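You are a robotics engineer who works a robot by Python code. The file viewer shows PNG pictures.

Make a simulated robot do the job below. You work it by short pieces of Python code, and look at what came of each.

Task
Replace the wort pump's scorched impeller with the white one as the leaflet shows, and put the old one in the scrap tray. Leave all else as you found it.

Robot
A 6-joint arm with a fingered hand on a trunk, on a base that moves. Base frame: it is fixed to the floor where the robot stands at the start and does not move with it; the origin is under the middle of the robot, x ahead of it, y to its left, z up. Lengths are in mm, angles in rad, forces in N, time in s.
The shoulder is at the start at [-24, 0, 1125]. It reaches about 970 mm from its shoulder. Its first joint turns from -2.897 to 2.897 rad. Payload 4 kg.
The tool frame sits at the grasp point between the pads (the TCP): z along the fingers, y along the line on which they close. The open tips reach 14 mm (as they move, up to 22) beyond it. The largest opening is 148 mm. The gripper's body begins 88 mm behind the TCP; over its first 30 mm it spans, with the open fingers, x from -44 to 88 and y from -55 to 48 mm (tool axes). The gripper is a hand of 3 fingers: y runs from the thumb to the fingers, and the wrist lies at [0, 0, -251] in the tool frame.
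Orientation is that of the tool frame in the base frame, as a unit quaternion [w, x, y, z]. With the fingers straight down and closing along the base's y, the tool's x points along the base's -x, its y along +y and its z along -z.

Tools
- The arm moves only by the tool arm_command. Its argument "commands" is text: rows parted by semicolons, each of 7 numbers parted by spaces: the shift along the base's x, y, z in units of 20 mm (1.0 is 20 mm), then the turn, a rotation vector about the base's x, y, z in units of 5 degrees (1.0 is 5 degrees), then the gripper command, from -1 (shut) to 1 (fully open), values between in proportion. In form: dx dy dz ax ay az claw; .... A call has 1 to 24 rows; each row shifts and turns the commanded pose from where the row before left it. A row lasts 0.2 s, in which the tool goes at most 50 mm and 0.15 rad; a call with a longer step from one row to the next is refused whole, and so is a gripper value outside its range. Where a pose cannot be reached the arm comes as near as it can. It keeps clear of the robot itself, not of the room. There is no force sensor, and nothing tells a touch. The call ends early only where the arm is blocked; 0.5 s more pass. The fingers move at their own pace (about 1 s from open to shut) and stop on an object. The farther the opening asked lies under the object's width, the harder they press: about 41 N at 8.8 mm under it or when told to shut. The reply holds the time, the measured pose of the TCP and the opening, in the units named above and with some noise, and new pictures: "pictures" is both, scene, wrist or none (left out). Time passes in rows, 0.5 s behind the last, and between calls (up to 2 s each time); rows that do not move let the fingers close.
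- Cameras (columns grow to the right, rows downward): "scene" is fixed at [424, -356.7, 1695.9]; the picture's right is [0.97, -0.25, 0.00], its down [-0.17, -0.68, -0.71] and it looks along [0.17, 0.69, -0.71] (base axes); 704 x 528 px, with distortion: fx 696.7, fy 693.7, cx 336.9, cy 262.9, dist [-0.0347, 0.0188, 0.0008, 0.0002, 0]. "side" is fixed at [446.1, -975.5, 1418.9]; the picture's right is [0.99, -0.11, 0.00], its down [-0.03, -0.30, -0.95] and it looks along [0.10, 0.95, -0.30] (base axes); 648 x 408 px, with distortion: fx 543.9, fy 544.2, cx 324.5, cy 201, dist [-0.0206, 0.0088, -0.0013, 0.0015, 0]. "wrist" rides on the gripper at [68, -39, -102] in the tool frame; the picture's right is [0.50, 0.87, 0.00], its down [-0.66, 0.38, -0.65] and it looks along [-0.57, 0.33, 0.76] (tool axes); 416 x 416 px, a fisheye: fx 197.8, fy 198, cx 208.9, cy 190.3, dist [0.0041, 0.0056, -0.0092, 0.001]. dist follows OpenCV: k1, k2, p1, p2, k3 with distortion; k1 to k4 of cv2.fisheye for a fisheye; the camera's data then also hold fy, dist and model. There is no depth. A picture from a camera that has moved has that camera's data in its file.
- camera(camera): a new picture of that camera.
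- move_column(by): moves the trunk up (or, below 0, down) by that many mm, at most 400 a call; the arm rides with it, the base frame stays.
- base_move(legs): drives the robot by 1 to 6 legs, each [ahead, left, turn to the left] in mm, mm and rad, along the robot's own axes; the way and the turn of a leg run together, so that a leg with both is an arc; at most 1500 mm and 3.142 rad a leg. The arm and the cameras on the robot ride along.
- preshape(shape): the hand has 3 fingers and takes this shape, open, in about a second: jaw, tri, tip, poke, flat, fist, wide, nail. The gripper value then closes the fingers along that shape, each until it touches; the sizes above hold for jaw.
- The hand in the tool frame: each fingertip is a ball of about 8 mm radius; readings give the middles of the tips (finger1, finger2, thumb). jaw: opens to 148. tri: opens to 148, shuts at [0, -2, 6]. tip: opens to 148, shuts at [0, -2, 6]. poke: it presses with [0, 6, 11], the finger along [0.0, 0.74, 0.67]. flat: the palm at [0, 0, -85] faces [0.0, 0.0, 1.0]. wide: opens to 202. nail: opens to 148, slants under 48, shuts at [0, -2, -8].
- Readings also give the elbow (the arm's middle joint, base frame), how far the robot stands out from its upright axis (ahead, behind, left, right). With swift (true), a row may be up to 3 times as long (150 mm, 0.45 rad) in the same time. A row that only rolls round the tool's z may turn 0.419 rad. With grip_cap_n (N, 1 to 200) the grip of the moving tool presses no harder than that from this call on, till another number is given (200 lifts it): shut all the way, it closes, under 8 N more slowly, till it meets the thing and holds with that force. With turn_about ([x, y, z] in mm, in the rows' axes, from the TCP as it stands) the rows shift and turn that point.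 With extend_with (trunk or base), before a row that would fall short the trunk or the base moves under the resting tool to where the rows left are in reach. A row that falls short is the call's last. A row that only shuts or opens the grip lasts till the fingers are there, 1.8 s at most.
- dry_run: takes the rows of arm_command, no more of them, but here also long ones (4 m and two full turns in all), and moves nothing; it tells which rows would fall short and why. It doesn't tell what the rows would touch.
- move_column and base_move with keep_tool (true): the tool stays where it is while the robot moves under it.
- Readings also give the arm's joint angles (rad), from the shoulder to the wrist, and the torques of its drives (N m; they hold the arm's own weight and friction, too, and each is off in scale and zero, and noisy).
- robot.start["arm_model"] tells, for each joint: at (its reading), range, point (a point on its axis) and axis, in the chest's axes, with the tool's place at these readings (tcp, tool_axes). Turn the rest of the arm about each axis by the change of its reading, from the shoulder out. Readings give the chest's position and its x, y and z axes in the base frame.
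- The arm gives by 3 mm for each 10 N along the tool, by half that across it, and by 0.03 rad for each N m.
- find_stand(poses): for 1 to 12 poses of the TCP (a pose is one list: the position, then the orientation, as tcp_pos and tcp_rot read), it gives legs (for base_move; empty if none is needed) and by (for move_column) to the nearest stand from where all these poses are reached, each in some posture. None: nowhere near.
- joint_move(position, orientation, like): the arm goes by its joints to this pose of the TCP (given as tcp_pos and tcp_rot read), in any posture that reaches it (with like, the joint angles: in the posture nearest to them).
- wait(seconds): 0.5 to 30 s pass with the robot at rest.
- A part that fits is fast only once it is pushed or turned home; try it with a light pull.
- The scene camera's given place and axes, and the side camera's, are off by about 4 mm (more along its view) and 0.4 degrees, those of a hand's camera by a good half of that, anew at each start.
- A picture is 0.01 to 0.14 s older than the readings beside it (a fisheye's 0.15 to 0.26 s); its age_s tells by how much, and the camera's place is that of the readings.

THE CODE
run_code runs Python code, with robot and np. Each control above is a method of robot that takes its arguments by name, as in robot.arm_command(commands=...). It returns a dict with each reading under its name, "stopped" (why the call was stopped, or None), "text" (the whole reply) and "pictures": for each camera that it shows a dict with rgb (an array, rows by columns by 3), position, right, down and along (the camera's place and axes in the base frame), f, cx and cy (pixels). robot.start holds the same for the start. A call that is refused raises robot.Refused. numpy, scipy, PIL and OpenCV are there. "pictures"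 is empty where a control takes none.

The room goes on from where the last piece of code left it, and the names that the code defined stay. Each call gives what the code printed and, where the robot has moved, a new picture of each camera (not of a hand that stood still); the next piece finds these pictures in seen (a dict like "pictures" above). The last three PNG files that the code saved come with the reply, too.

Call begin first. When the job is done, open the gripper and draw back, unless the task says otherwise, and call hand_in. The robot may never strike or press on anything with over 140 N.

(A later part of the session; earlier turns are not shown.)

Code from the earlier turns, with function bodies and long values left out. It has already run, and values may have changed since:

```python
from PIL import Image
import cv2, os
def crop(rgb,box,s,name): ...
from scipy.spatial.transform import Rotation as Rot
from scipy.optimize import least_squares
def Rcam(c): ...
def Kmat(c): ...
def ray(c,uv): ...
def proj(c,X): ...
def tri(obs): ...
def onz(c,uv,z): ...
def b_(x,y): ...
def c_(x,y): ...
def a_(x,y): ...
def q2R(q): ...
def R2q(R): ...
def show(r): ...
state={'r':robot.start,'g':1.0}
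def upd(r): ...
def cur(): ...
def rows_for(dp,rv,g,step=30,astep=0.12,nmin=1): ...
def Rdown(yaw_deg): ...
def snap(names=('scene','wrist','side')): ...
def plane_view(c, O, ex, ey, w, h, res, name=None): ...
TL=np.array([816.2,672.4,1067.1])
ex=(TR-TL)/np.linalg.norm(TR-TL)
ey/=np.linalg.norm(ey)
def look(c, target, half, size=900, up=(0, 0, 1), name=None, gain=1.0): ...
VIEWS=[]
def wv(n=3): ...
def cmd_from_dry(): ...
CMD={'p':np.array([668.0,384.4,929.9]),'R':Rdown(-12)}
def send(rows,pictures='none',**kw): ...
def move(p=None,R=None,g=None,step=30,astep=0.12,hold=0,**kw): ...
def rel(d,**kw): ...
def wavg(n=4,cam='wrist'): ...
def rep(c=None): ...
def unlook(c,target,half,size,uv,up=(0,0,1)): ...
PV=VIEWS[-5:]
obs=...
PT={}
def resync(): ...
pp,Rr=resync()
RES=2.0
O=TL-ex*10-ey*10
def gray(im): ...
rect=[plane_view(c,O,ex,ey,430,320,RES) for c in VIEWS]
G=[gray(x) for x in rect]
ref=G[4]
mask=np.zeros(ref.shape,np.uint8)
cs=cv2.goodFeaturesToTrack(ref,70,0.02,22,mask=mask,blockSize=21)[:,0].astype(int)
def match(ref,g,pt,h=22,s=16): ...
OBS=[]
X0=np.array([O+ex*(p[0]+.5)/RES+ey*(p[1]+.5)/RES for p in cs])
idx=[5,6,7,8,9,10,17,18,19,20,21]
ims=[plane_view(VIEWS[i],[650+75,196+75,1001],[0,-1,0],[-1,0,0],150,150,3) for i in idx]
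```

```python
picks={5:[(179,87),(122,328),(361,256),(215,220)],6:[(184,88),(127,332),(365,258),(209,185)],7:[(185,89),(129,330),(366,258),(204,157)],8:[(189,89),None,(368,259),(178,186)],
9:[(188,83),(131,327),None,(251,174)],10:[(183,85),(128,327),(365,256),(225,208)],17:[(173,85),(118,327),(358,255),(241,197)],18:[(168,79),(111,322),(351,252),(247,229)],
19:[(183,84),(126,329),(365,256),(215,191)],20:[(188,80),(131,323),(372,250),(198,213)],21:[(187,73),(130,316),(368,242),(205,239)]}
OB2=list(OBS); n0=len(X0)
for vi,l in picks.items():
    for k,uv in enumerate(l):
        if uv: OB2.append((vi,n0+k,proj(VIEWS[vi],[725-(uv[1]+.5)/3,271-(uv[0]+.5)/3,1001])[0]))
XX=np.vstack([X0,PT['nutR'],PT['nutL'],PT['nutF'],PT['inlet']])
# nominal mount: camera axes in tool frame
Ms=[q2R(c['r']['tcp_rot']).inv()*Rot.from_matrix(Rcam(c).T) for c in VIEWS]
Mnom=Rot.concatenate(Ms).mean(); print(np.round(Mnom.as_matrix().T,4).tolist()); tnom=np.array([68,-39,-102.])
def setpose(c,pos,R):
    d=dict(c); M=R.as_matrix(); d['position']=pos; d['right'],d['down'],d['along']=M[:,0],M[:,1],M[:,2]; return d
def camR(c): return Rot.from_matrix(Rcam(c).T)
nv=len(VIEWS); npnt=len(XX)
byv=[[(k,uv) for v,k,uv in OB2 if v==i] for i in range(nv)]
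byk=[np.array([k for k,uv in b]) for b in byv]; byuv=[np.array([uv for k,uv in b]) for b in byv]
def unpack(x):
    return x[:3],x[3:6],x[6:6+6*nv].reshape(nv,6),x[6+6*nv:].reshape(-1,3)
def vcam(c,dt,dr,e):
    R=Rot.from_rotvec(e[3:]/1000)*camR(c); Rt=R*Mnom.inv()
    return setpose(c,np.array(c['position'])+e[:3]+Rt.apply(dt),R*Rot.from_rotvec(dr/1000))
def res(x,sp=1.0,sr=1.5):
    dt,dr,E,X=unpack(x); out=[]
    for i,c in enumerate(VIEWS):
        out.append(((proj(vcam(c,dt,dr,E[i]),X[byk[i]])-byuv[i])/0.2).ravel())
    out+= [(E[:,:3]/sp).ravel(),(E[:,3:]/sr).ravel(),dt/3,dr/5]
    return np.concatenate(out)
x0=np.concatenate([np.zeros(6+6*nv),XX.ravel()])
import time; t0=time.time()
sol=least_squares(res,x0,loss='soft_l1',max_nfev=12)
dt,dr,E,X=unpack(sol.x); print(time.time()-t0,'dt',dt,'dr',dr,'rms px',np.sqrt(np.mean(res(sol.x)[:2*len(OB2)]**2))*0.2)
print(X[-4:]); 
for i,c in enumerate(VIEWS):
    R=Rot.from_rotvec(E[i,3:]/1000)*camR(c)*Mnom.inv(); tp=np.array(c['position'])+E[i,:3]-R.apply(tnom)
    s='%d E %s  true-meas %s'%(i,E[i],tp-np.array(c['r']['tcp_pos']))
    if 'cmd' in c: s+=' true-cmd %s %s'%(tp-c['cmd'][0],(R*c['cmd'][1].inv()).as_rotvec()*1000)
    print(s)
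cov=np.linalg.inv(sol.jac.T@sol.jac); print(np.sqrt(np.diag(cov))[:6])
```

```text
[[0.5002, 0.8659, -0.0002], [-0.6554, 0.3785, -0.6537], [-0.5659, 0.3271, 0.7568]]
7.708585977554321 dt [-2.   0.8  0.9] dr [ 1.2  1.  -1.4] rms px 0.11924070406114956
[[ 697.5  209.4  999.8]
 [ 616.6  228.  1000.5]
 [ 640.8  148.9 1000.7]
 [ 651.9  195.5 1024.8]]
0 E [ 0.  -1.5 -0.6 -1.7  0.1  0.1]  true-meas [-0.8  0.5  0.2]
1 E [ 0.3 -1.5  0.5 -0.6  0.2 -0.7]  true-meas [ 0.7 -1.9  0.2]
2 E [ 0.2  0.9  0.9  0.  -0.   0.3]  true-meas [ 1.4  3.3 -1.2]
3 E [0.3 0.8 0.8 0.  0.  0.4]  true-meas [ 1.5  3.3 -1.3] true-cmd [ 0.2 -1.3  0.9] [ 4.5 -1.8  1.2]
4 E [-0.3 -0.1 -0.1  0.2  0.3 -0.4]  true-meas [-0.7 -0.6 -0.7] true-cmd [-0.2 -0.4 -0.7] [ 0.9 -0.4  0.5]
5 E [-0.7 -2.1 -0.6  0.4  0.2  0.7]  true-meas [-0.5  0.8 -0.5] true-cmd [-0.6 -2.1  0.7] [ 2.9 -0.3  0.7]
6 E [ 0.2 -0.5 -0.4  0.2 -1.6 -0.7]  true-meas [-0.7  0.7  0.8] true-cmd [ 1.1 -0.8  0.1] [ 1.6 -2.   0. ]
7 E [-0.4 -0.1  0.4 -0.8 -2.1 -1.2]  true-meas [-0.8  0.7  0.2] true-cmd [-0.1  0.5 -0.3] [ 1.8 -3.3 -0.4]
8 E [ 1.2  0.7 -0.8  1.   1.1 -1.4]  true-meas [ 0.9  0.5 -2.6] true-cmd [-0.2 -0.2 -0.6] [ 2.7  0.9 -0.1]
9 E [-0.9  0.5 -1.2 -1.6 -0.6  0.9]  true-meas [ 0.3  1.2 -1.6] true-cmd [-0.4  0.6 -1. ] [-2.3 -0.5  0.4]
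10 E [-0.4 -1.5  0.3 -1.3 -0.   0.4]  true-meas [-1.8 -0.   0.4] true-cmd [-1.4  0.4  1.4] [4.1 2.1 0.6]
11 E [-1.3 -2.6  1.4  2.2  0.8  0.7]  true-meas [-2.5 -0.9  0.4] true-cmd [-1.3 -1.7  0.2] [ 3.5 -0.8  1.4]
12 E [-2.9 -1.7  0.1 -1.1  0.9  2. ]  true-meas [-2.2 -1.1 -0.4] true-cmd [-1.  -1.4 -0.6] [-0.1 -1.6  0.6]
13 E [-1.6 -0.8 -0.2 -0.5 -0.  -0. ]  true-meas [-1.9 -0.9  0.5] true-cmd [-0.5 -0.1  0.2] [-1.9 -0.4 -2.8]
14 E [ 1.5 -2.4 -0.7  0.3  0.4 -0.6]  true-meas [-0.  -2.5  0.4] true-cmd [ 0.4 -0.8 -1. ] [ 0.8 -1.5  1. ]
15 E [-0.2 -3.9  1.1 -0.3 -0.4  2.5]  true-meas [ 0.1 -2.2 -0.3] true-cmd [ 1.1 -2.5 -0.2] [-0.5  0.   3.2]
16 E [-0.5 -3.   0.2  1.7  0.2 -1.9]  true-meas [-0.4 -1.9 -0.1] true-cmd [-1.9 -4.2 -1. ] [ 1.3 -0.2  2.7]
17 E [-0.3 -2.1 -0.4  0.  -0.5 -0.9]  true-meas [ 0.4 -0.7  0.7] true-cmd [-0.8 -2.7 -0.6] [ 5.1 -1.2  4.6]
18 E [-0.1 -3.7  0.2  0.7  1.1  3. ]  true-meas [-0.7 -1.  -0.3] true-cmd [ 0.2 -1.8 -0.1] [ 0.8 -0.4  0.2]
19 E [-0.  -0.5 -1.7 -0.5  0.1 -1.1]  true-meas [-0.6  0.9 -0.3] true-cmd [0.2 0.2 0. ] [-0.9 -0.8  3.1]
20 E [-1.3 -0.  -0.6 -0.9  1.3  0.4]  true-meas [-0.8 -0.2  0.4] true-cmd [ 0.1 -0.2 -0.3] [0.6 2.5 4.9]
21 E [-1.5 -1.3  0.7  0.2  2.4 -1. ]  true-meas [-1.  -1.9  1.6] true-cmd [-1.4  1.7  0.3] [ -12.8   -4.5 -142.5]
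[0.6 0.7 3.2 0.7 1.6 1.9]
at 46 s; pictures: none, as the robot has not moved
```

```python
DT,DR=dt.copy(),dr.copy()
CV=[vcam(c,DT,DR,E[i]) for i,c in enumerate(VIEWS)]
NUT={'R':X[-4].copy(),'L':X[-3].copy(),'F':X[-2].copy()}; PC=X[-1].copy(); LEAFX=X[:-4].copy()
CMD['p']=pp; CMD['R']=Rr
move([620,200,1100],Rdown(-13),hold=2,astep=0.14); rep()
pp,Rr=resync(); print(pp,(Rr*Rdown(-13).inv()).as_rotvec()*1000)
def circ(cx,cy,z,r,n=60):
    a=np.linspace(0,2*np.pi,n); return np.stack([cx+r*np.cos(a),cy+r*np.sin(a),np.full(n,z)],1)
def overlay(c,target,half,size,curves,up=(0,0,1),gain=1.3,dots=True):
    im=look(c,target,half,size,up,gain=gain).copy()
    o=np.array(c['position'],float); T=np.array(target,float); d=T-o; L=np.linalg.norm(d); d/=L
    rt=np.cross(d,up); rt/=np.linalg.norm(rt); dn=np.cross(d,rt)
    cols=[(0,255,0),(0,255,255),(255,0,255),(255,0,0),(60,120,255),(255,255,0)]
    for i,cv in enumerate(curves):
        q=np.atleast_2d(cv)-o; s=L/(q@d); u=((q@rt)*s/half+1)/2*size-.5; v=((q@dn)*s/half+1)/2*size-.5
        for a,b in zip(u,v): cv2.circle(im,(int(round(a*16)),int(round(b*16))),16,cols[i%6],-1,cv2.LINE_AA,4)
    return im
def grid(ims,ncol,name):
    ims=list(ims)
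    while len(ims)%ncol: ims.append(ims[0]*0)
    Image.fromarray(np.vstack([np.hstack(ims[i:i+ncol]) for i in range(0,len(ims),ncol)])).save(name)
cur_=[circ(PC[0],PC[1],984,33),circ(PC[0],PC[1],962,56),circ(PC[0],PC[1],1025,10.5,30)]
for k,n in NUT.items(): cur_+=[np.vstack([circ(n[0],n[1],1000,12,24),circ(n[0],n[1],987,12,24),circ(n[0],n[1],968,8,16)])]
grid([overlay(CV[i],[PC[0],PC[1],985],75,800,cur_) for i in (7,9,21,4)],2,'a.png')
```

```text
cmd [ 620.  200. 1100.] meas-cmd [1.1 0.8 0.4] rot(mrad) [-4.   0.5  2.5] w 148.0
[ 620.5  201.  1100.4] [ 0.   0.  -0.6]
at 50 s; pictures: scene, wrist, side, a.png
```

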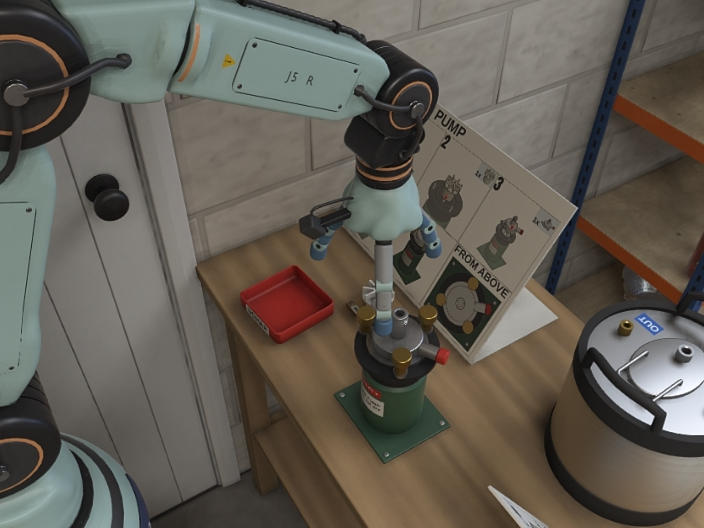

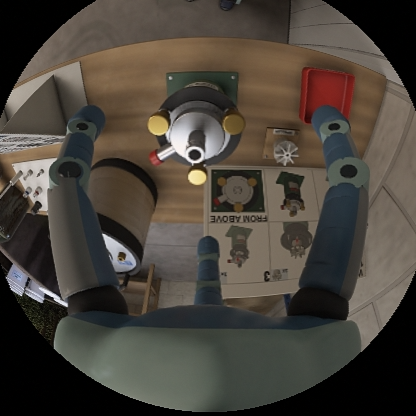

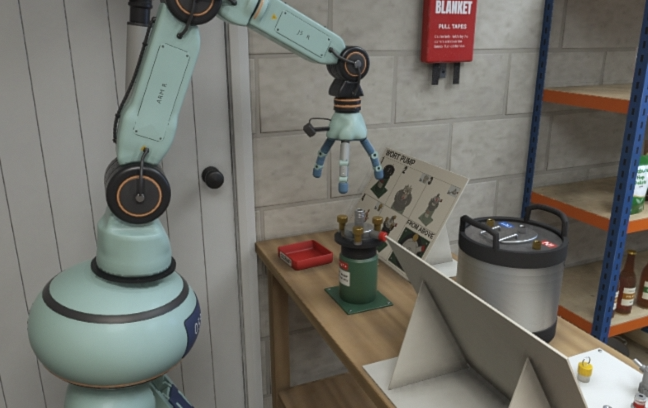

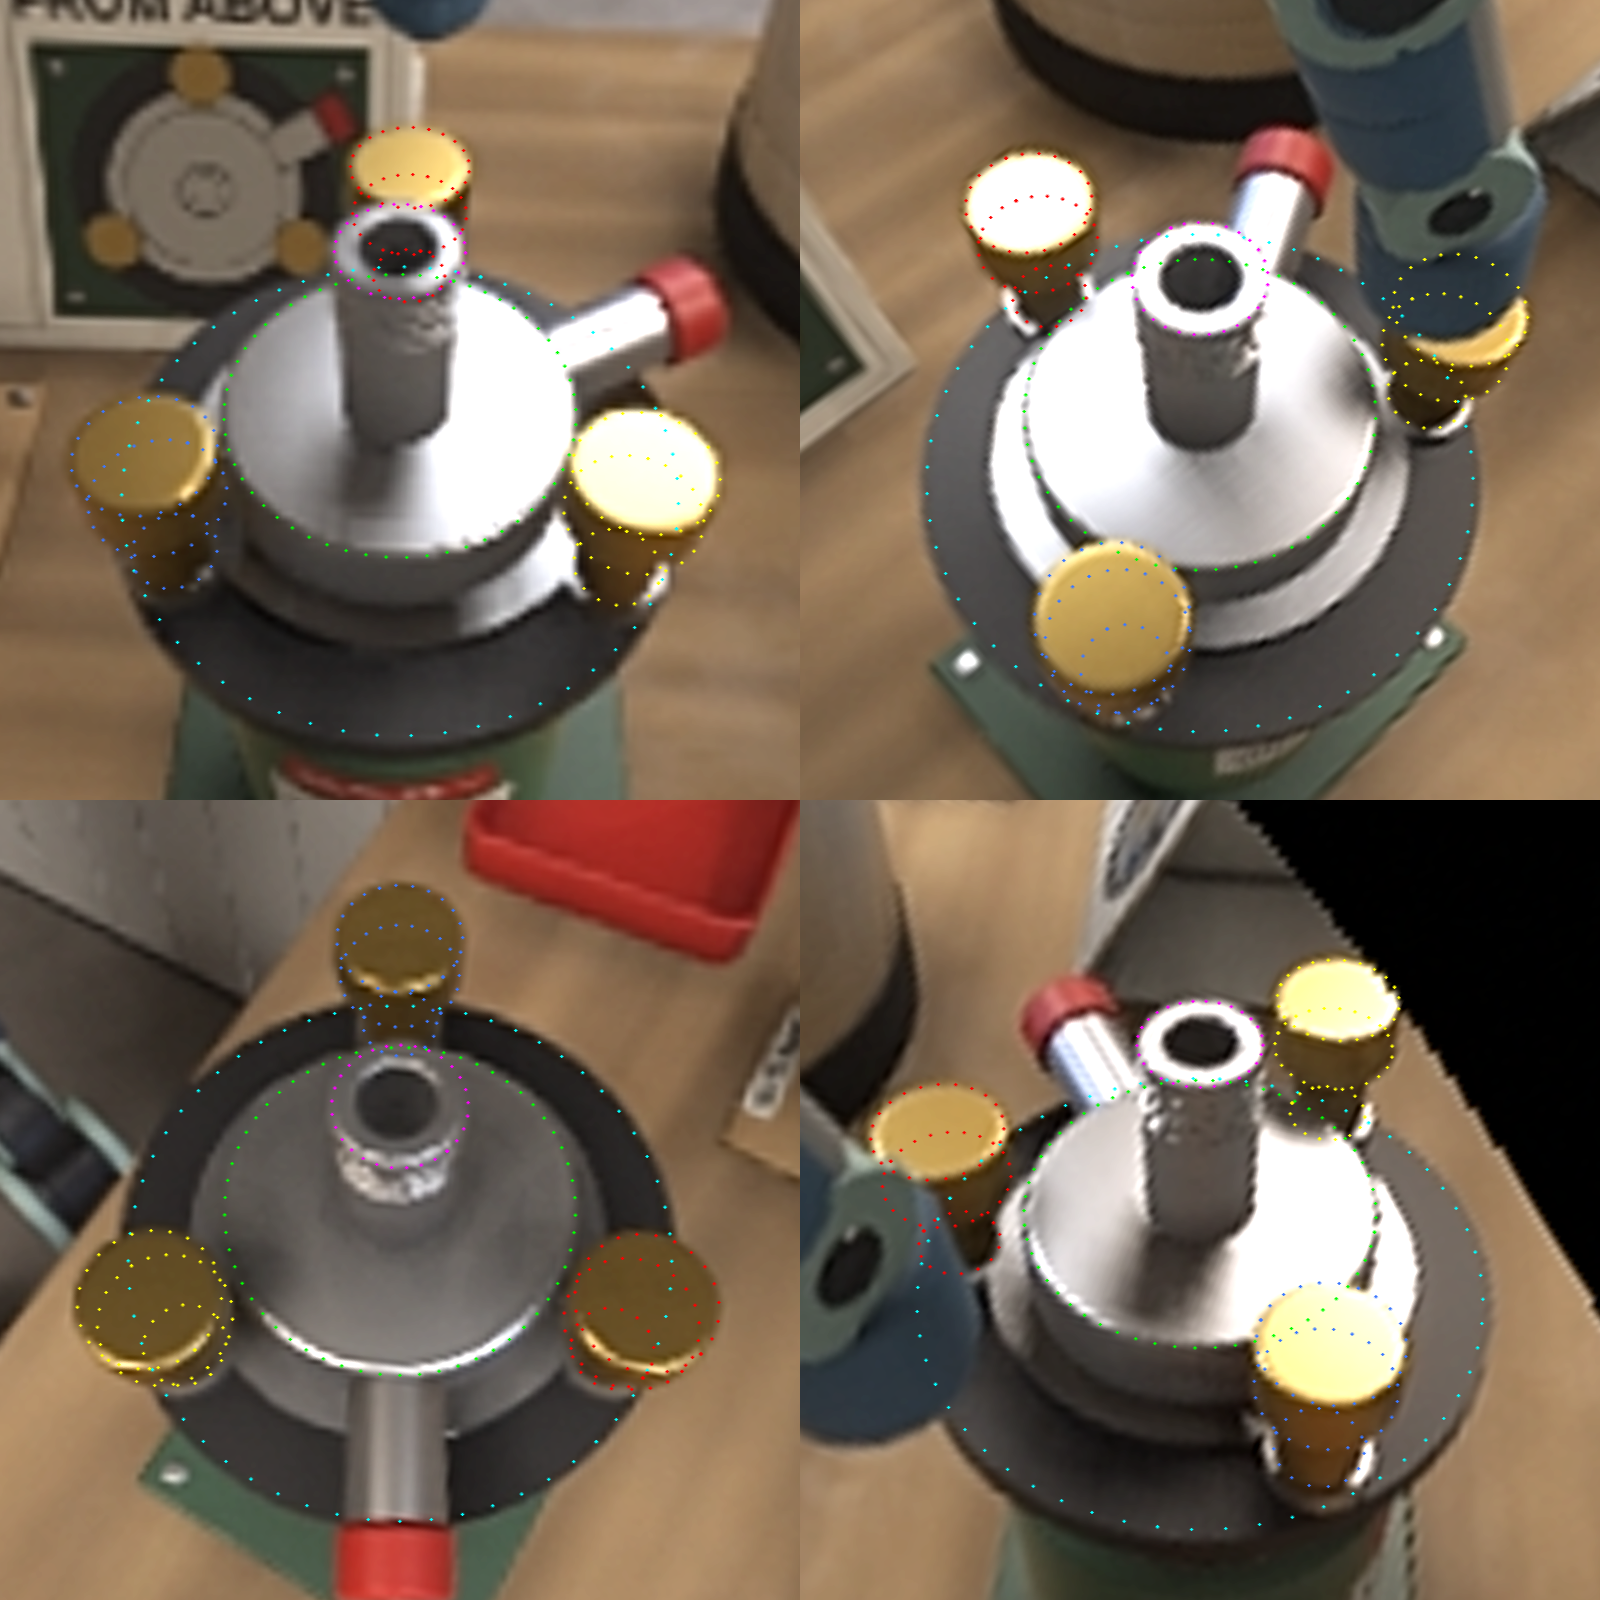

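```python
CMD['p']=pp
def grip(g,n=1,**kw):
    state['g']=g
    return send([[0,0,0,0,0,0,g]]*n,**kw)
ims=[];ims2=[]
for sh in ('jaw','tip','tri'):
    if sh!='jaw': upd(robot.preshape(shape=sh))
    for g in (-0.3,-0.5,-0.7):
        r=grip(g,2); print(sh,g,r['grip_width'],r['fingertips'])
    c=wavg(2,'side'); ims.append(look(c,CMD['p']+[0,0,45],90,450))
    c=wavg(2,'wrist'); ims2.append(cv2.resize(c['rgb'],(450,450)))
grid(ims+ims2,3,'a.png')
pp,Rr=resync(); print(pp,CMD['p'])
```

```text
jaw -0.3 50.5 [[27.8, 16.5, 5.7], [-28.4, 17.4, 5.4], [-0.9, -34.2, 6.2]]
jaw -0.5 36.4 [[22.0, 13.7, 5.8], [-21.9, 13.3, 6.2], [-0.5, -26.1, 6.4]]
jaw -0.7 21.5 [[14.5, 9.3, 4.9], [-14.3, 8.9, 5.5], [-0.1, -18.3, 5.6]]
tip -0.3 50.7 [[28.1, 17.0, 5.5], [-27.4, 16.5, 5.3], [-0.7, -33.8, 6.0]]
tip -0.5 36.1 [[21.9, 12.9, 6.0], [-21.9, 13.0, 6.1], [-0.5, -25.8, 5.7]]
tip -0.7 21.0 [[14.8, 7.8, 4.6], [-15.2, 8.4, 4.9], [0.3, -17.9, 6.2]]
tri -0.3 50.8 [[28.8, 17.2, 6.2], [-29.5, 16.9, 6.4], [0.6, -33.1, 6.9]]
tri -0.5 36.5 [[21.7, 13.0, 6.1], [-22.2, 13.4, 6.3], [0.0, -26.0, 5.7]]
tri -0.7 20.6 [[15.1, 8.2, 5.4], [-14.2, 8.2, 5.8], [0.2, -17.6, 6.0]]
[ 620.3  200.4 1100.8] [ 620.5  201.  1100.4]
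at 66 s; pictures: scene, wrist, side, a.png
```

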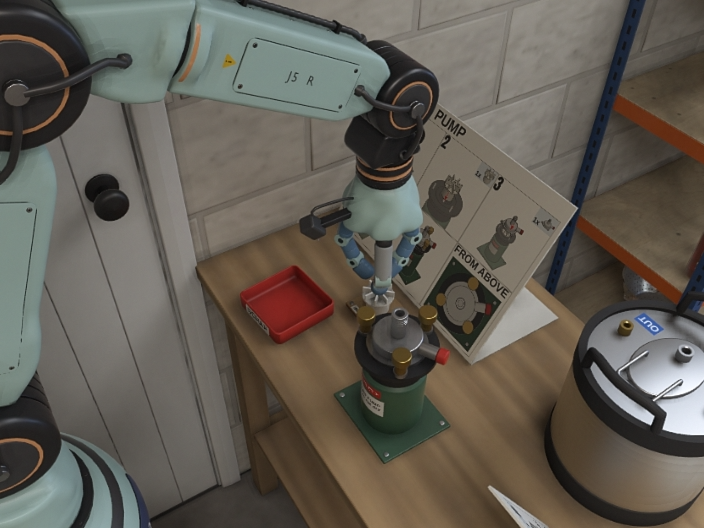

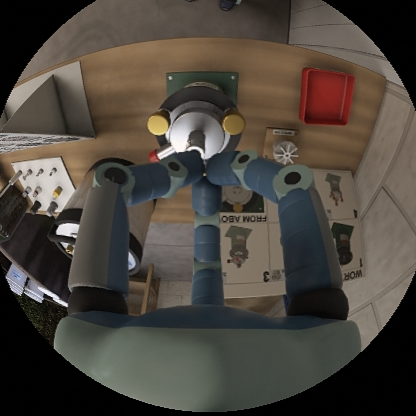

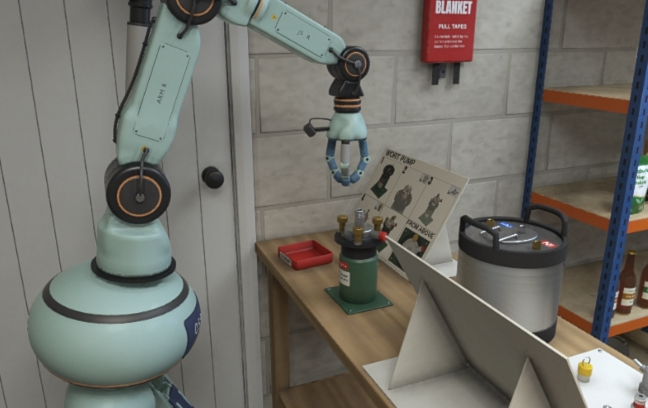

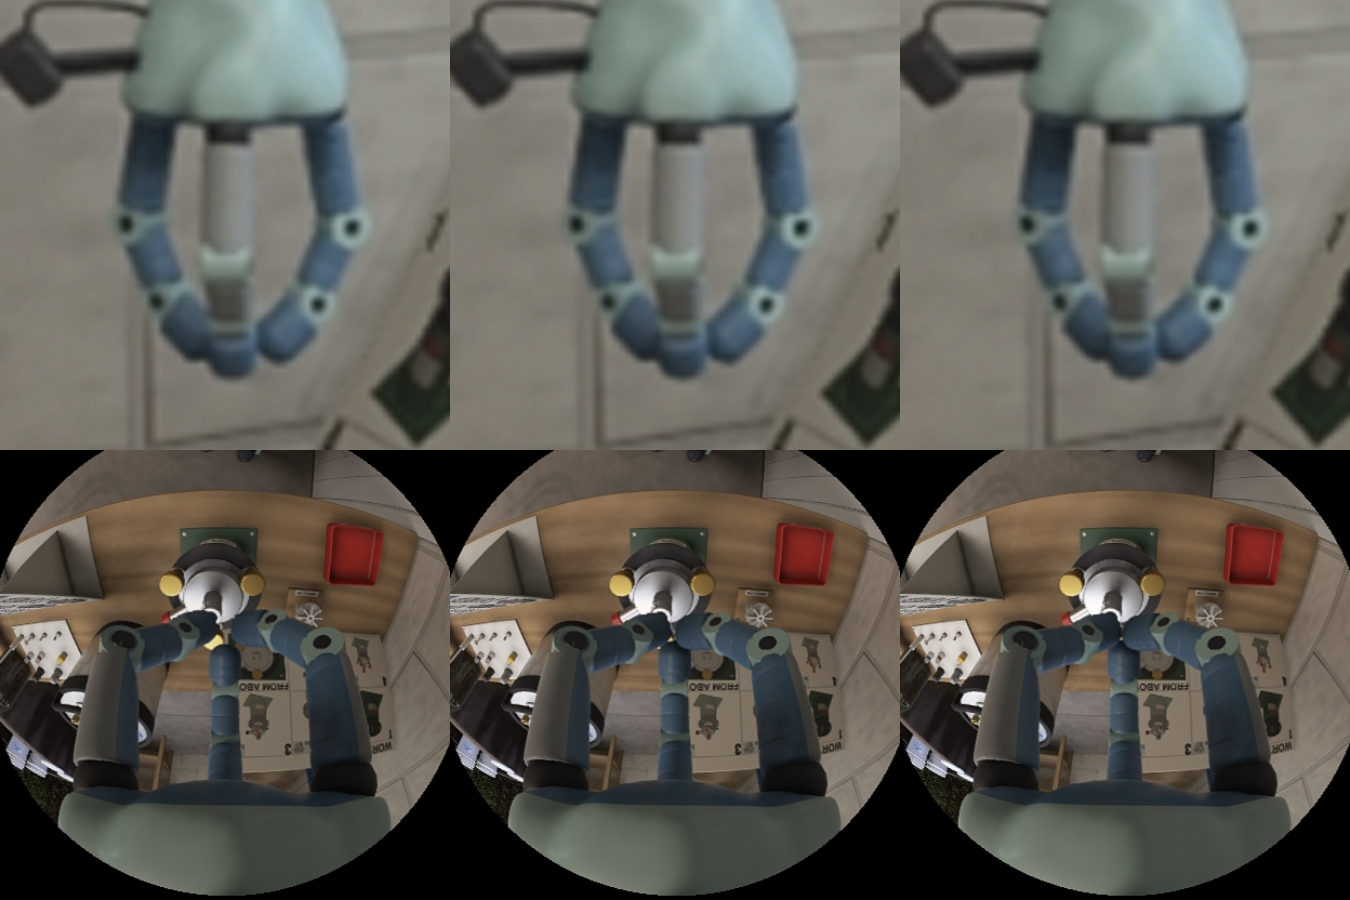

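```python
def fused(c):
    # fused tool pose from camera report, TCP reading and command
    Rc=camR(c)*Mnom.inv(); pc=np.array(c['position'])-Rc.apply(tnom)
    pm=np.array(c['r']['tcp_pos']); 
    return (pc+pm)/2,Rc
def cal(c,usecmd=True):
    p,R=fused(c)
    if usecmd and np.linalg.norm(p-c['cmd'][0])<3.5: p=0.55*p+0.45*c['cmd'][0]
    d=setpose(c,p+R.apply(tnom+DT),R*Mnom*Rot.from_rotvec(DR/1000)); d['tp']=p; d['tR']=R; return d
def W(n=3): 
    c=cal(wavg(n)); ALL.append(c); return c
ALL=[]
def pumpmodel(nuts='RLF',cover=True):
    cu=[circ(PC[0],PC[1],960,56)]
    if cover: cu+=[np.vstack([circ(PC[0],PC[1],984,33),circ(PC[0],PC[1],1025,10.5,30)])]
    for k in nuts:
        n=NUT[k]; cu+=[np.vstack([circ(n[0],n[1],1000,12,24),[[n[0],n[1],1000]]])]
    return cu
grip(-0.4)
n=NUT['L']; move([n[0],n[1],1030],step=20,hold=2); c=W(); rep(c)
im=overlay(c,[PC[0],PC[1],990],80,800,pumpmodel())
sc=wavg(2,'scene'); sd=wavg(2,'side')
grid([im,look(sc,[n[0],n[1],1010],80,800)],2,'a.png')
```

```text
cmd [ 616.6  228.  1030. ] meas-cmd [0.7 2.1 1.1] rot(mrad) [-1.8  2.2  6.5] w 43.8 cam in cmd [  65.2  -35.3 -103.1] cam in meas [  65.8  -37.3 -101.8]
at 68 s; pictures: scene, wrist, side, a.png
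```

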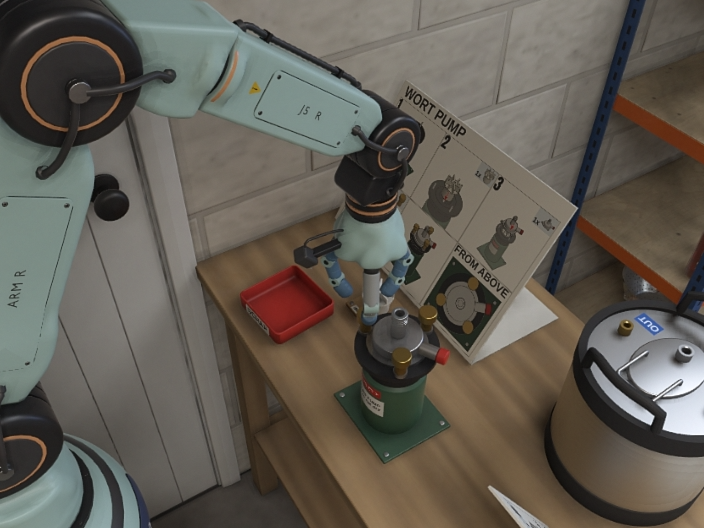

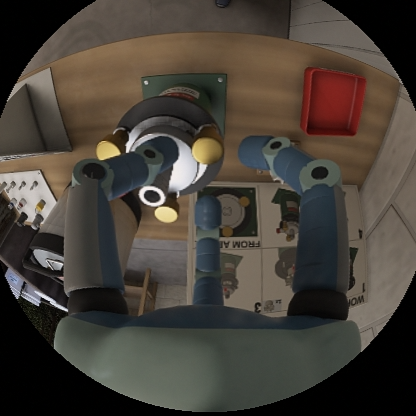

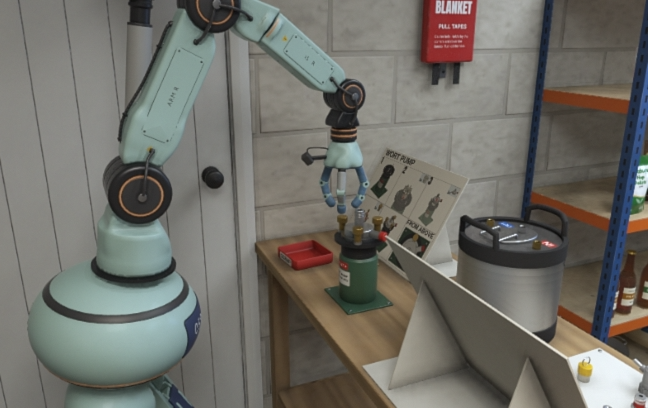

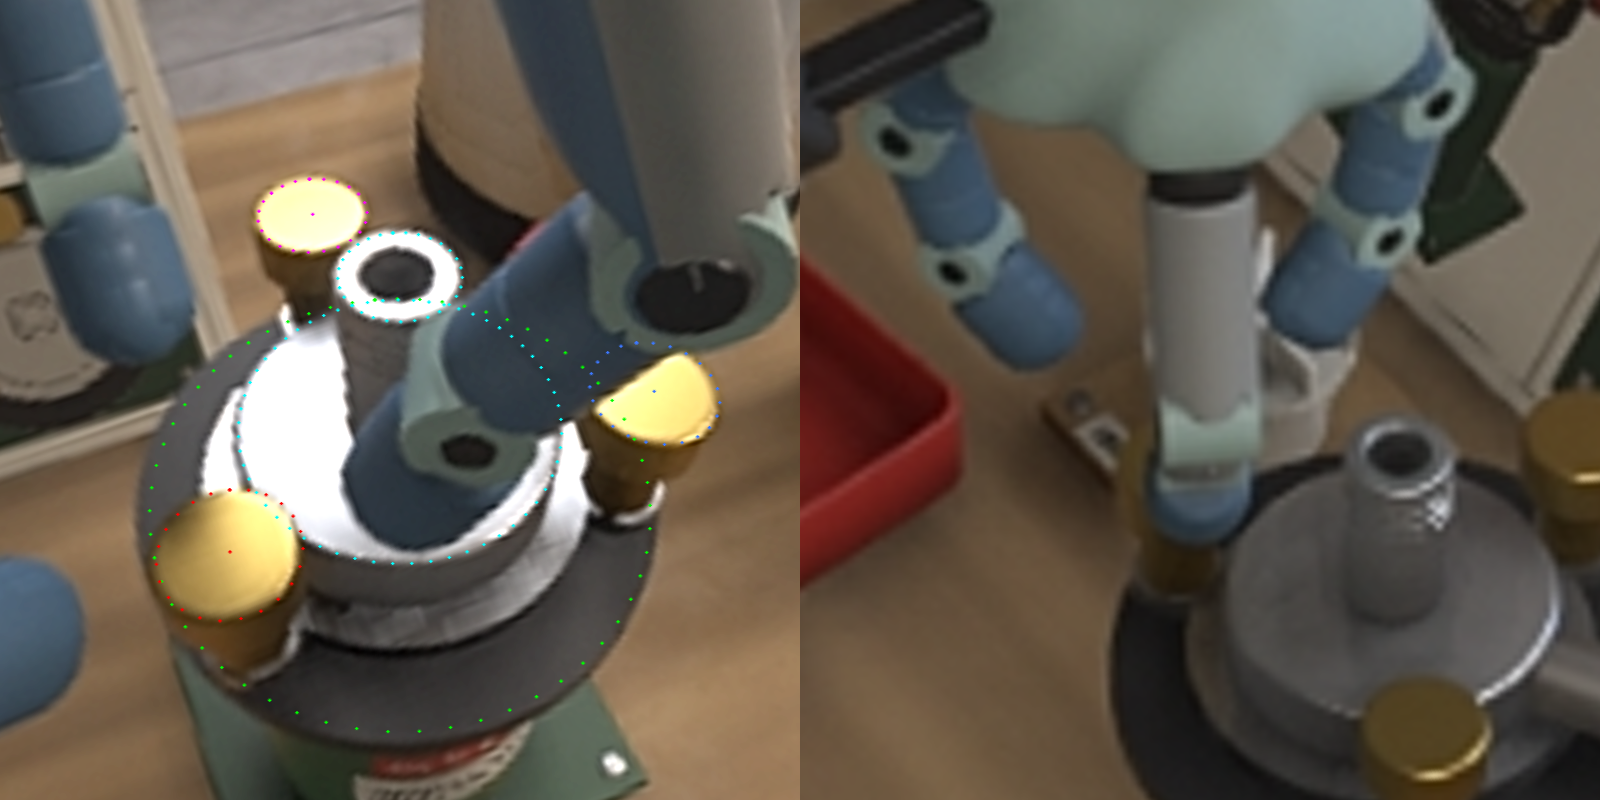

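```python
print(c['tp'])
move([n[0],n[1]-0.5,1000.5],step=8,hold=2); c=W(); rep(c); print(c['tp'], state['r']['fingertips'])
def tipsW(c): return c['tp']+c['tR'].apply(np.array(c['r']['fingertips']))
def sphere_outline(c,X,r,n=24):
    d=X-c['position']; d/=np.linalg.norm(d); a=np.cross(d,[0,0,1]); a/=np.linalg.norm(a); b=np.cross(d,a); t=np.linspace(0,2*np.pi,n)
    return X+r*(np.outer(np.cos(t),a)+np.outer(np.sin(t),b))
def tipcurves(c): return np.vstack([sphere_outline(c,X,8) for X in tipsW(c)])
im=overlay(c,c['tp'],50,800,pumpmodel()+[tipcurves(c)])
sd=wavg(3,'side')
grid([im,look(sd,[n[0],n[1],1000],70,800)],2,'a.png')
```

```text
[ 617.6  230.8 1031.8]
cmd [ 616.6  227.5 1000.5] meas-cmd [0.9 0.9 0.3] rot(mrad) [-1.8  2.2  4.5] w 43.8 cam in cmd [  65.5  -37.5 -101.4] cam in meas [  66.5  -38.6 -100.9]
[ 616.9  227.9 1000.6] [[25.6, 15.7, 5.4], [-26.2, 14.6, 5.6], [-0.2, -30.3, 5.2]]
at 70 s; pictures: scene, wrist, side, a.png
```

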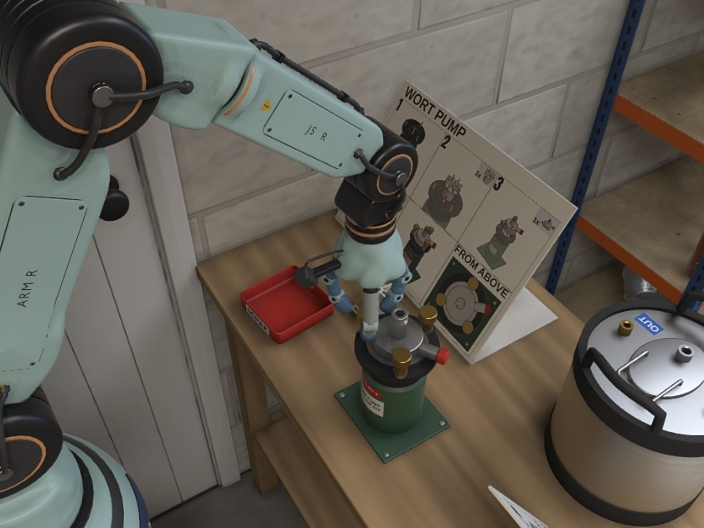

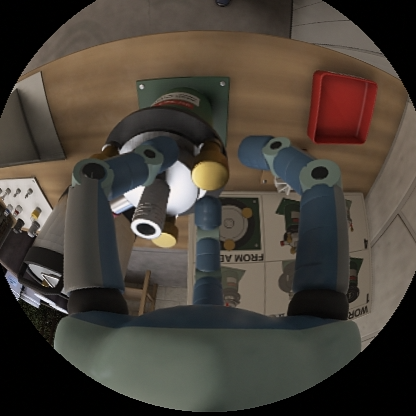

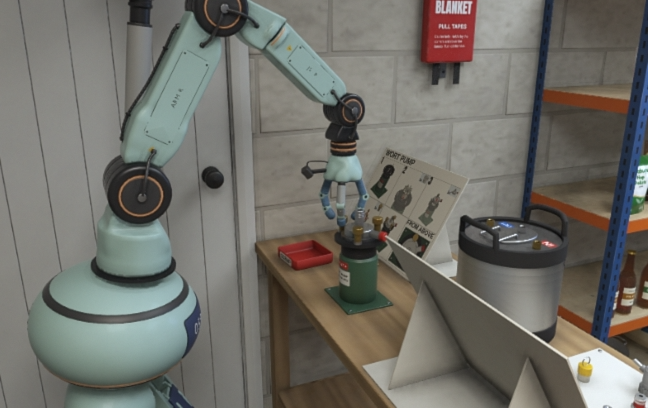

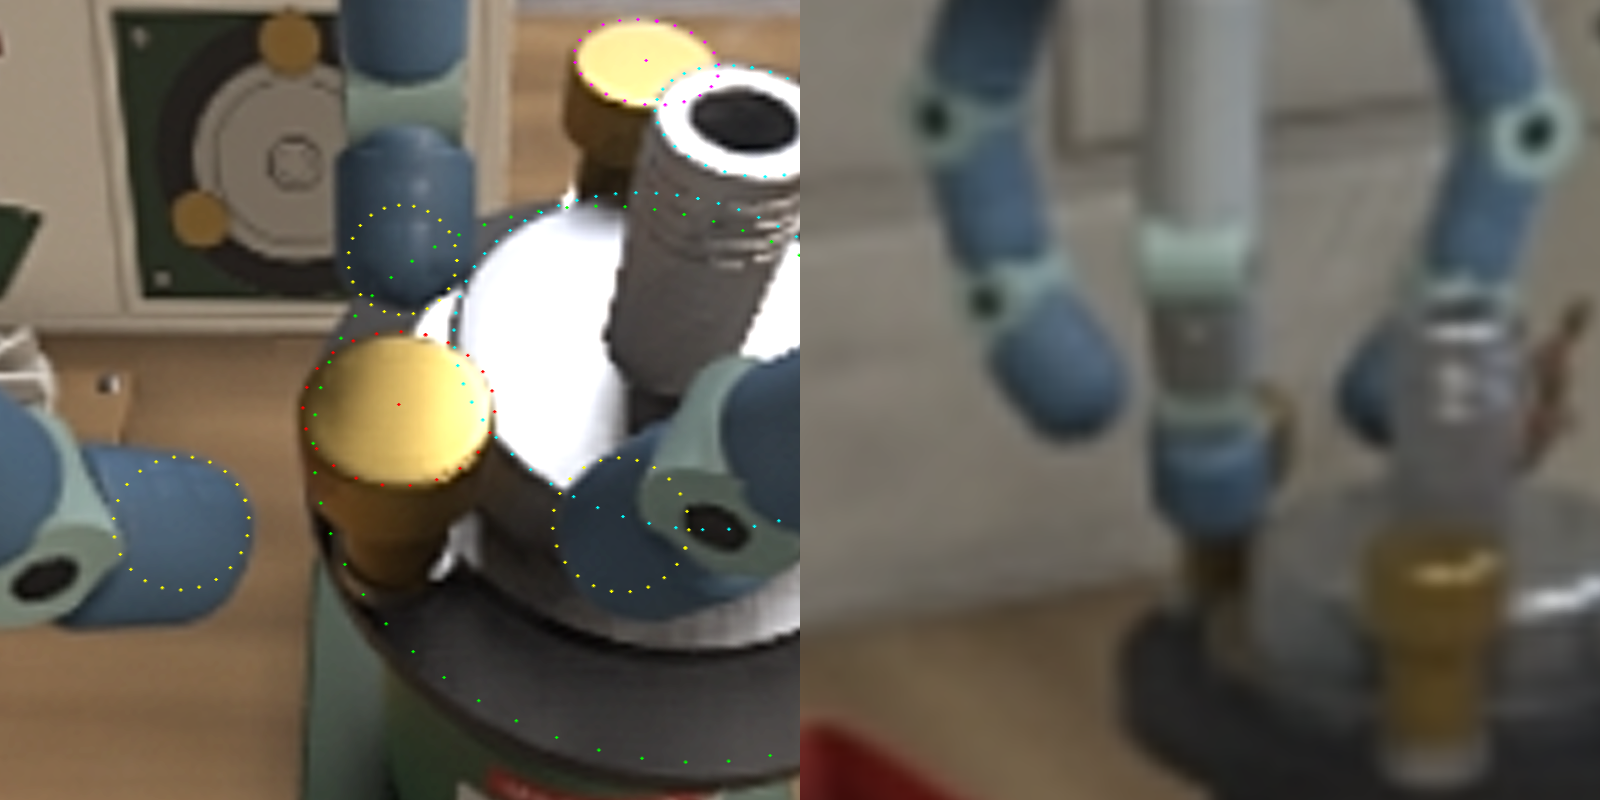

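```python
rel([0,0,-1.5]); r=grip(-1,3,grip_cap_n=15); c1=W(); rep(c1); print(c1['tp'],r['fingertips'],r['joint torques'])
r=rel([0,0,4],step=1.5,hold=2); c2=W(); rep(c2); print(c2['tp'],r['fingertips'],r['joint torques'])
grid([overlay(c,[n[0],n[1],990],45,800,pumpmodel()+[tipcurves(c)]) for c in (c1,c2)],2,'a.png')
```

```text
cmd [616.6 227.5 999. ] meas-cmd [ 1.1 -0.1 -0.1] rot(mrad) [-1.8  2.2  6.5] w 20.2 cam in cmd [  65.3  -37.9 -101.2] cam in meas [  66.9  -37.8 -101.1]
[617.  227.7 998.9] [[16.0, 9.8, 6.6], [-15.5, 9.0, 5.2], [-0.8, -15.7, 5.9]] [-1.12, -16.0, -0.46, -6.05, 0.15, 0.01, -0.03]
cmd [ 616.6  227.5 1003. ] meas-cmd [ 1.  -0.1 -3.2] rot(mrad) [-3.7  2.4  6.5] w 18.9 cam in cmd [ 65.3 -38.2 -97.7] cam in meas [  66.7  -38.4 -100.6]
[617.  227.3 999.4] [[16.4, 8.9, 6.3], [-14.7, 9.1, 6.0], [-0.8, -15.7, 5.9]] [-1.31, -18.85, -0.37, -7.67, 0.18, 0.07, -0.06]
at 73 s; pictures: scene, wrist, side, a.png
```

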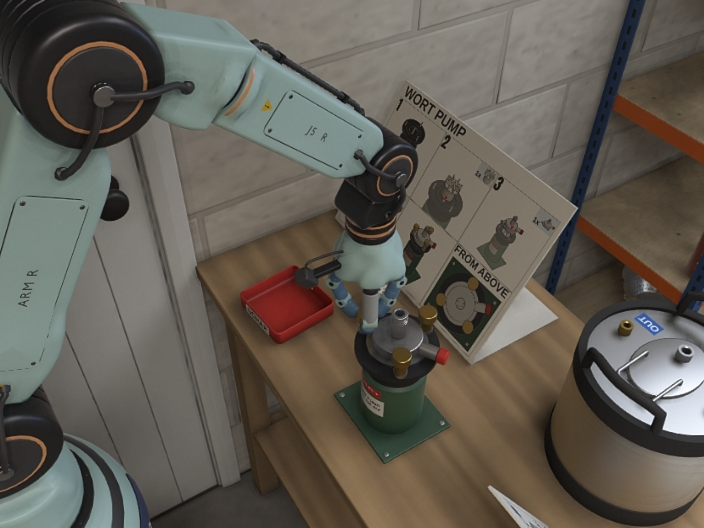

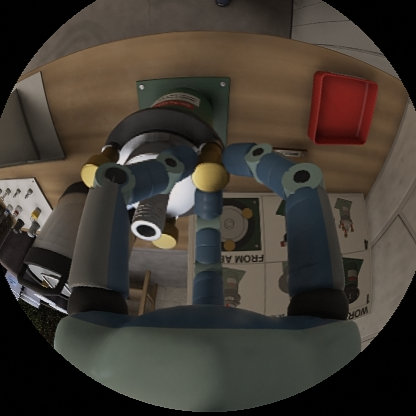

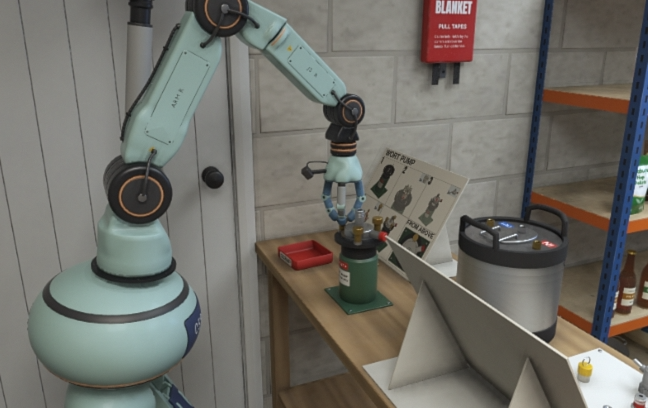

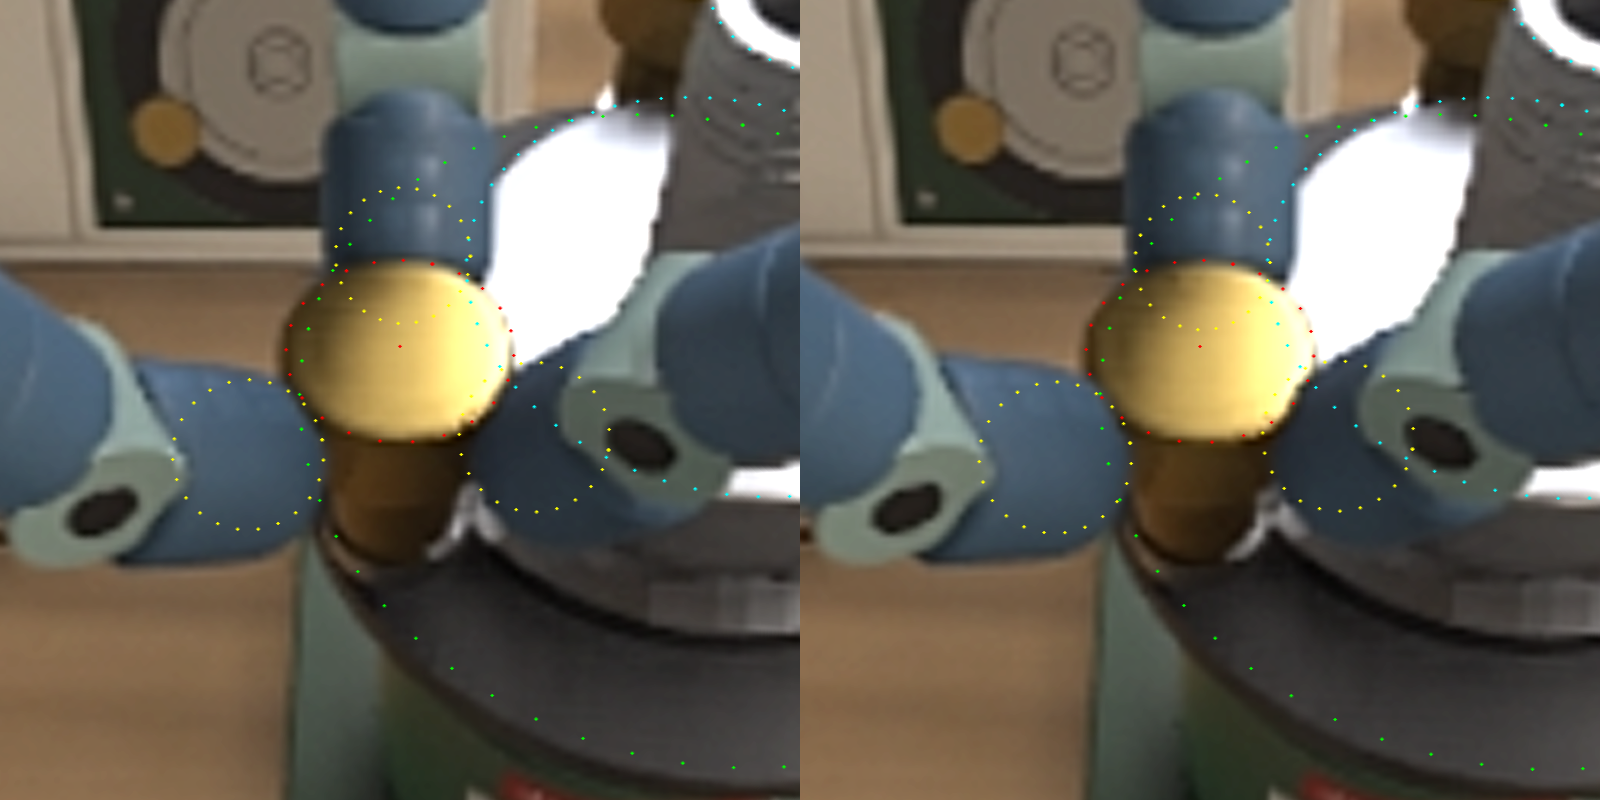

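```python
r=grip(-1,2,grip_cap_n=25)
for i in range(2):
    r=rel([0,0,2],step=1,hold=2); c2=W(); rep(c2); print(c2['tp'],r['fingertips'],r['joint torques'])
    if c2['tp'][2]>CMD['p'][2]-2: break
grid([overlay(c,[n[0],n[1],990],45,800,pumpmodel()+[tipcurves(c)]) for c in (c1,c2)],2,'a.png')
```

```text
cmd [ 616.6  227.5 1005. ] meas-cmd [ 1.2 -0.3 -5.1] rot(mrad) [-3.7  2.4  6.5] w 18.6 cam in cmd [ 65.  -38.3 -95.8] cam in meas [  66.6  -38.3 -100.7]
[617.2 227.2 999.5] [[16.4, 8.9, 6.3], [-15.0, 9.3, 5.1], [-0.8, -15.7, 5.9]] [-1.04, -22.14, -0.44, -9.75, 0.06, -0.24, -0.04]
cmd [ 616.6  227.5 1007. ] meas-cmd [ 1.2 -0.2 -6.3] rot(mrad) [-3.7  2.4  6.5] w 18.6 cam in cmd [ 65.  -38.2 -94.4] cam in meas [  66.7  -38.4 -100.4]
[ 617.2  227.3 1000.1] [[16.4, 8.9, 6.3], [-14.7, 8.6, 5.2], [-0.8, -15.7, 5.9]] [-1.61, -24.33, -0.5, -11.1, 0.3, -0.03, -0.05]
at 75 s; pictures: scene, wrist, side, a.png
```

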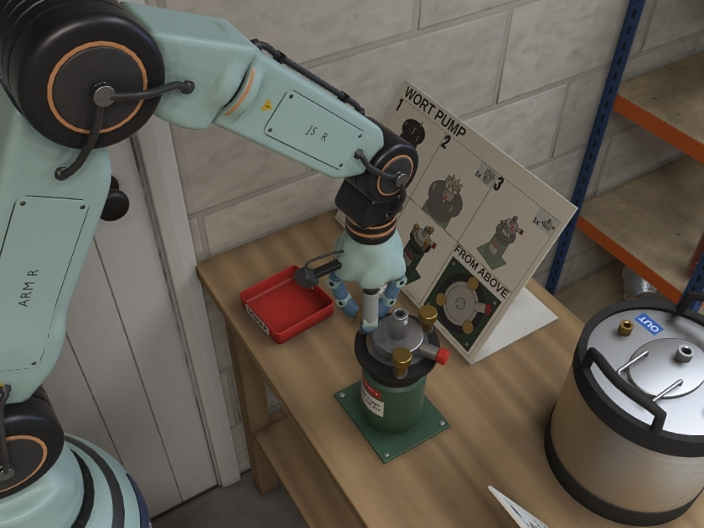

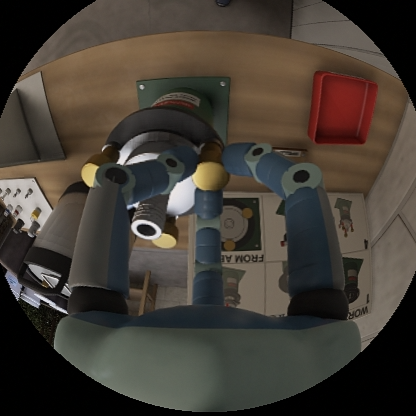

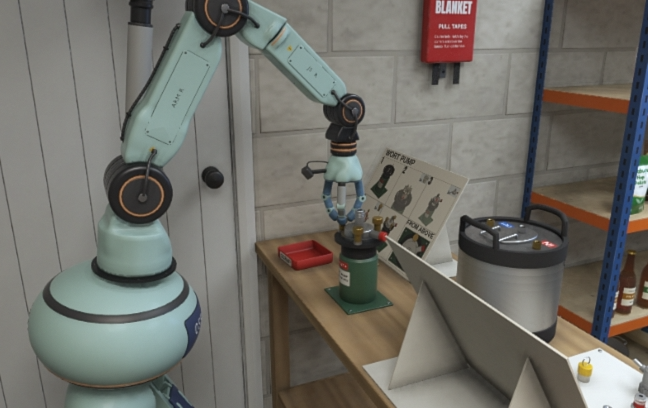

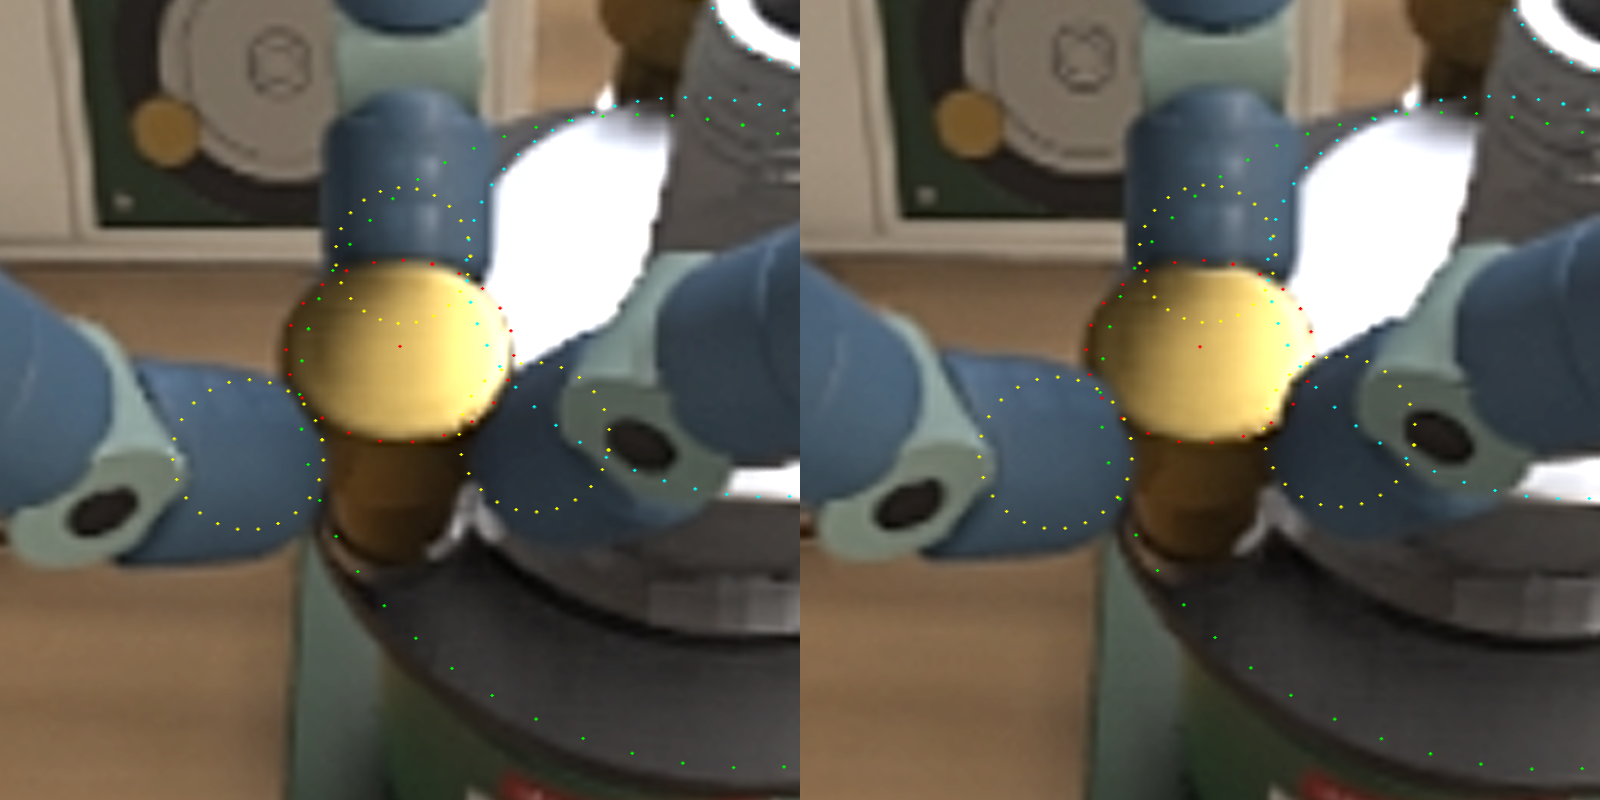

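```python
move([617,227.7,1000.5],step=2,hold=1); c0=W(); rep(c0)
def tq(n=4):
    return np.mean([send([[0,0,0,0,0,0,state['g']]])['joint torques'] for _ in range(n)],0)
print(np.round(tq(),2).tolist())
for yaw in (-8,-3,2,7,12):
    r=move(None,Rdown(yaw),astep=0.05,hold=1); rep(); print(r['joint torques'],r['fingertips'])
c2=W()
grid([overlay(c,[n[0],n[1],990],45,800,pumpmodel()+[tipcurves(c)]) for c in (c0,c2)],2,'a.png')
```

```text
cmd [ 617.   227.7 1000.5] meas-cmd [ 0.5 -0.8 -2.4] rot(mrad) [-1.8  2.2  4.5] w 18.9 cam in cmd [  65.6  -38.6 -100. ] cam in meas [  66.6  -37.9 -102.2]
[-0.9, -19.46, -0.4, -9.22, 0.0, -0.72, -0.07]
cmd [ 617.   227.7 1000.5] meas-cmd [ 0.6 -0.7 -2.5] rot(mrad) [-4.   0.3  1.6] w 18.9
[-0.87, -18.64, -0.46, -8.37, 0.12, -0.79, -0.12] [[16.4, 8.9, 6.3], [-14.7, 8.2, 5.0], [-0.8, -15.7, 5.9]]
cmd [ 617.   227.7 1000.5] meas-cmd [ 0.8 -0.4 -2.3] rot(mrad) [-5.9  4.2  4.4] w 18.9
[-2.36, -18.97, -0.48, -9.73, 0.36, -1.01, -0.09] [[16.4, 8.9, 6.3], [-14.7, 8.2, 5.0], [-0.8, -15.7, 5.9]]
cmd [ 617.   227.7 1000.5] meas-cmd [ 0.9 -0.3 -2.5] rot(mrad) [-6.  -0.1 -2.9] w 18.9
[-2.27, -18.04, -0.44, -9.33, 0.38, -1.1, -0.08] [[16.4, 8.9, 6.3], [-14.7, 8.2, 5.0], [-0.8, -15.7, 5.9]]
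cmd [ 617.   227.7 1000.5] meas-cmd [ 1.  -0.4 -2.5] rot(mrad) [-4.  -0.2 -0.1] w 18.9
[-0.57, -18.41, -0.42, -8.36, 0.09, -0.8, -0.13] [[16.4, 8.9, 6.3], [-14.2, 8.0, 4.6], [-0.8, -15.7, 5.9]]
cmd [ 617.   227.7 1000.5] meas-cmd [ 0.9 -0.4 -2.5] rot(mrad) [-5.8 -2.6  3. ] w 19.2
[-1.48, -16.6, -0.6, -6.26, 0.28, 0.21, -0.04] [[16.4, 8.9, 6.3], [-15.5, 7.2, 5.1], [-0.8, -15.7, 5.9]]
at 82 s; pictures: scene, wrist, side, a.png
```

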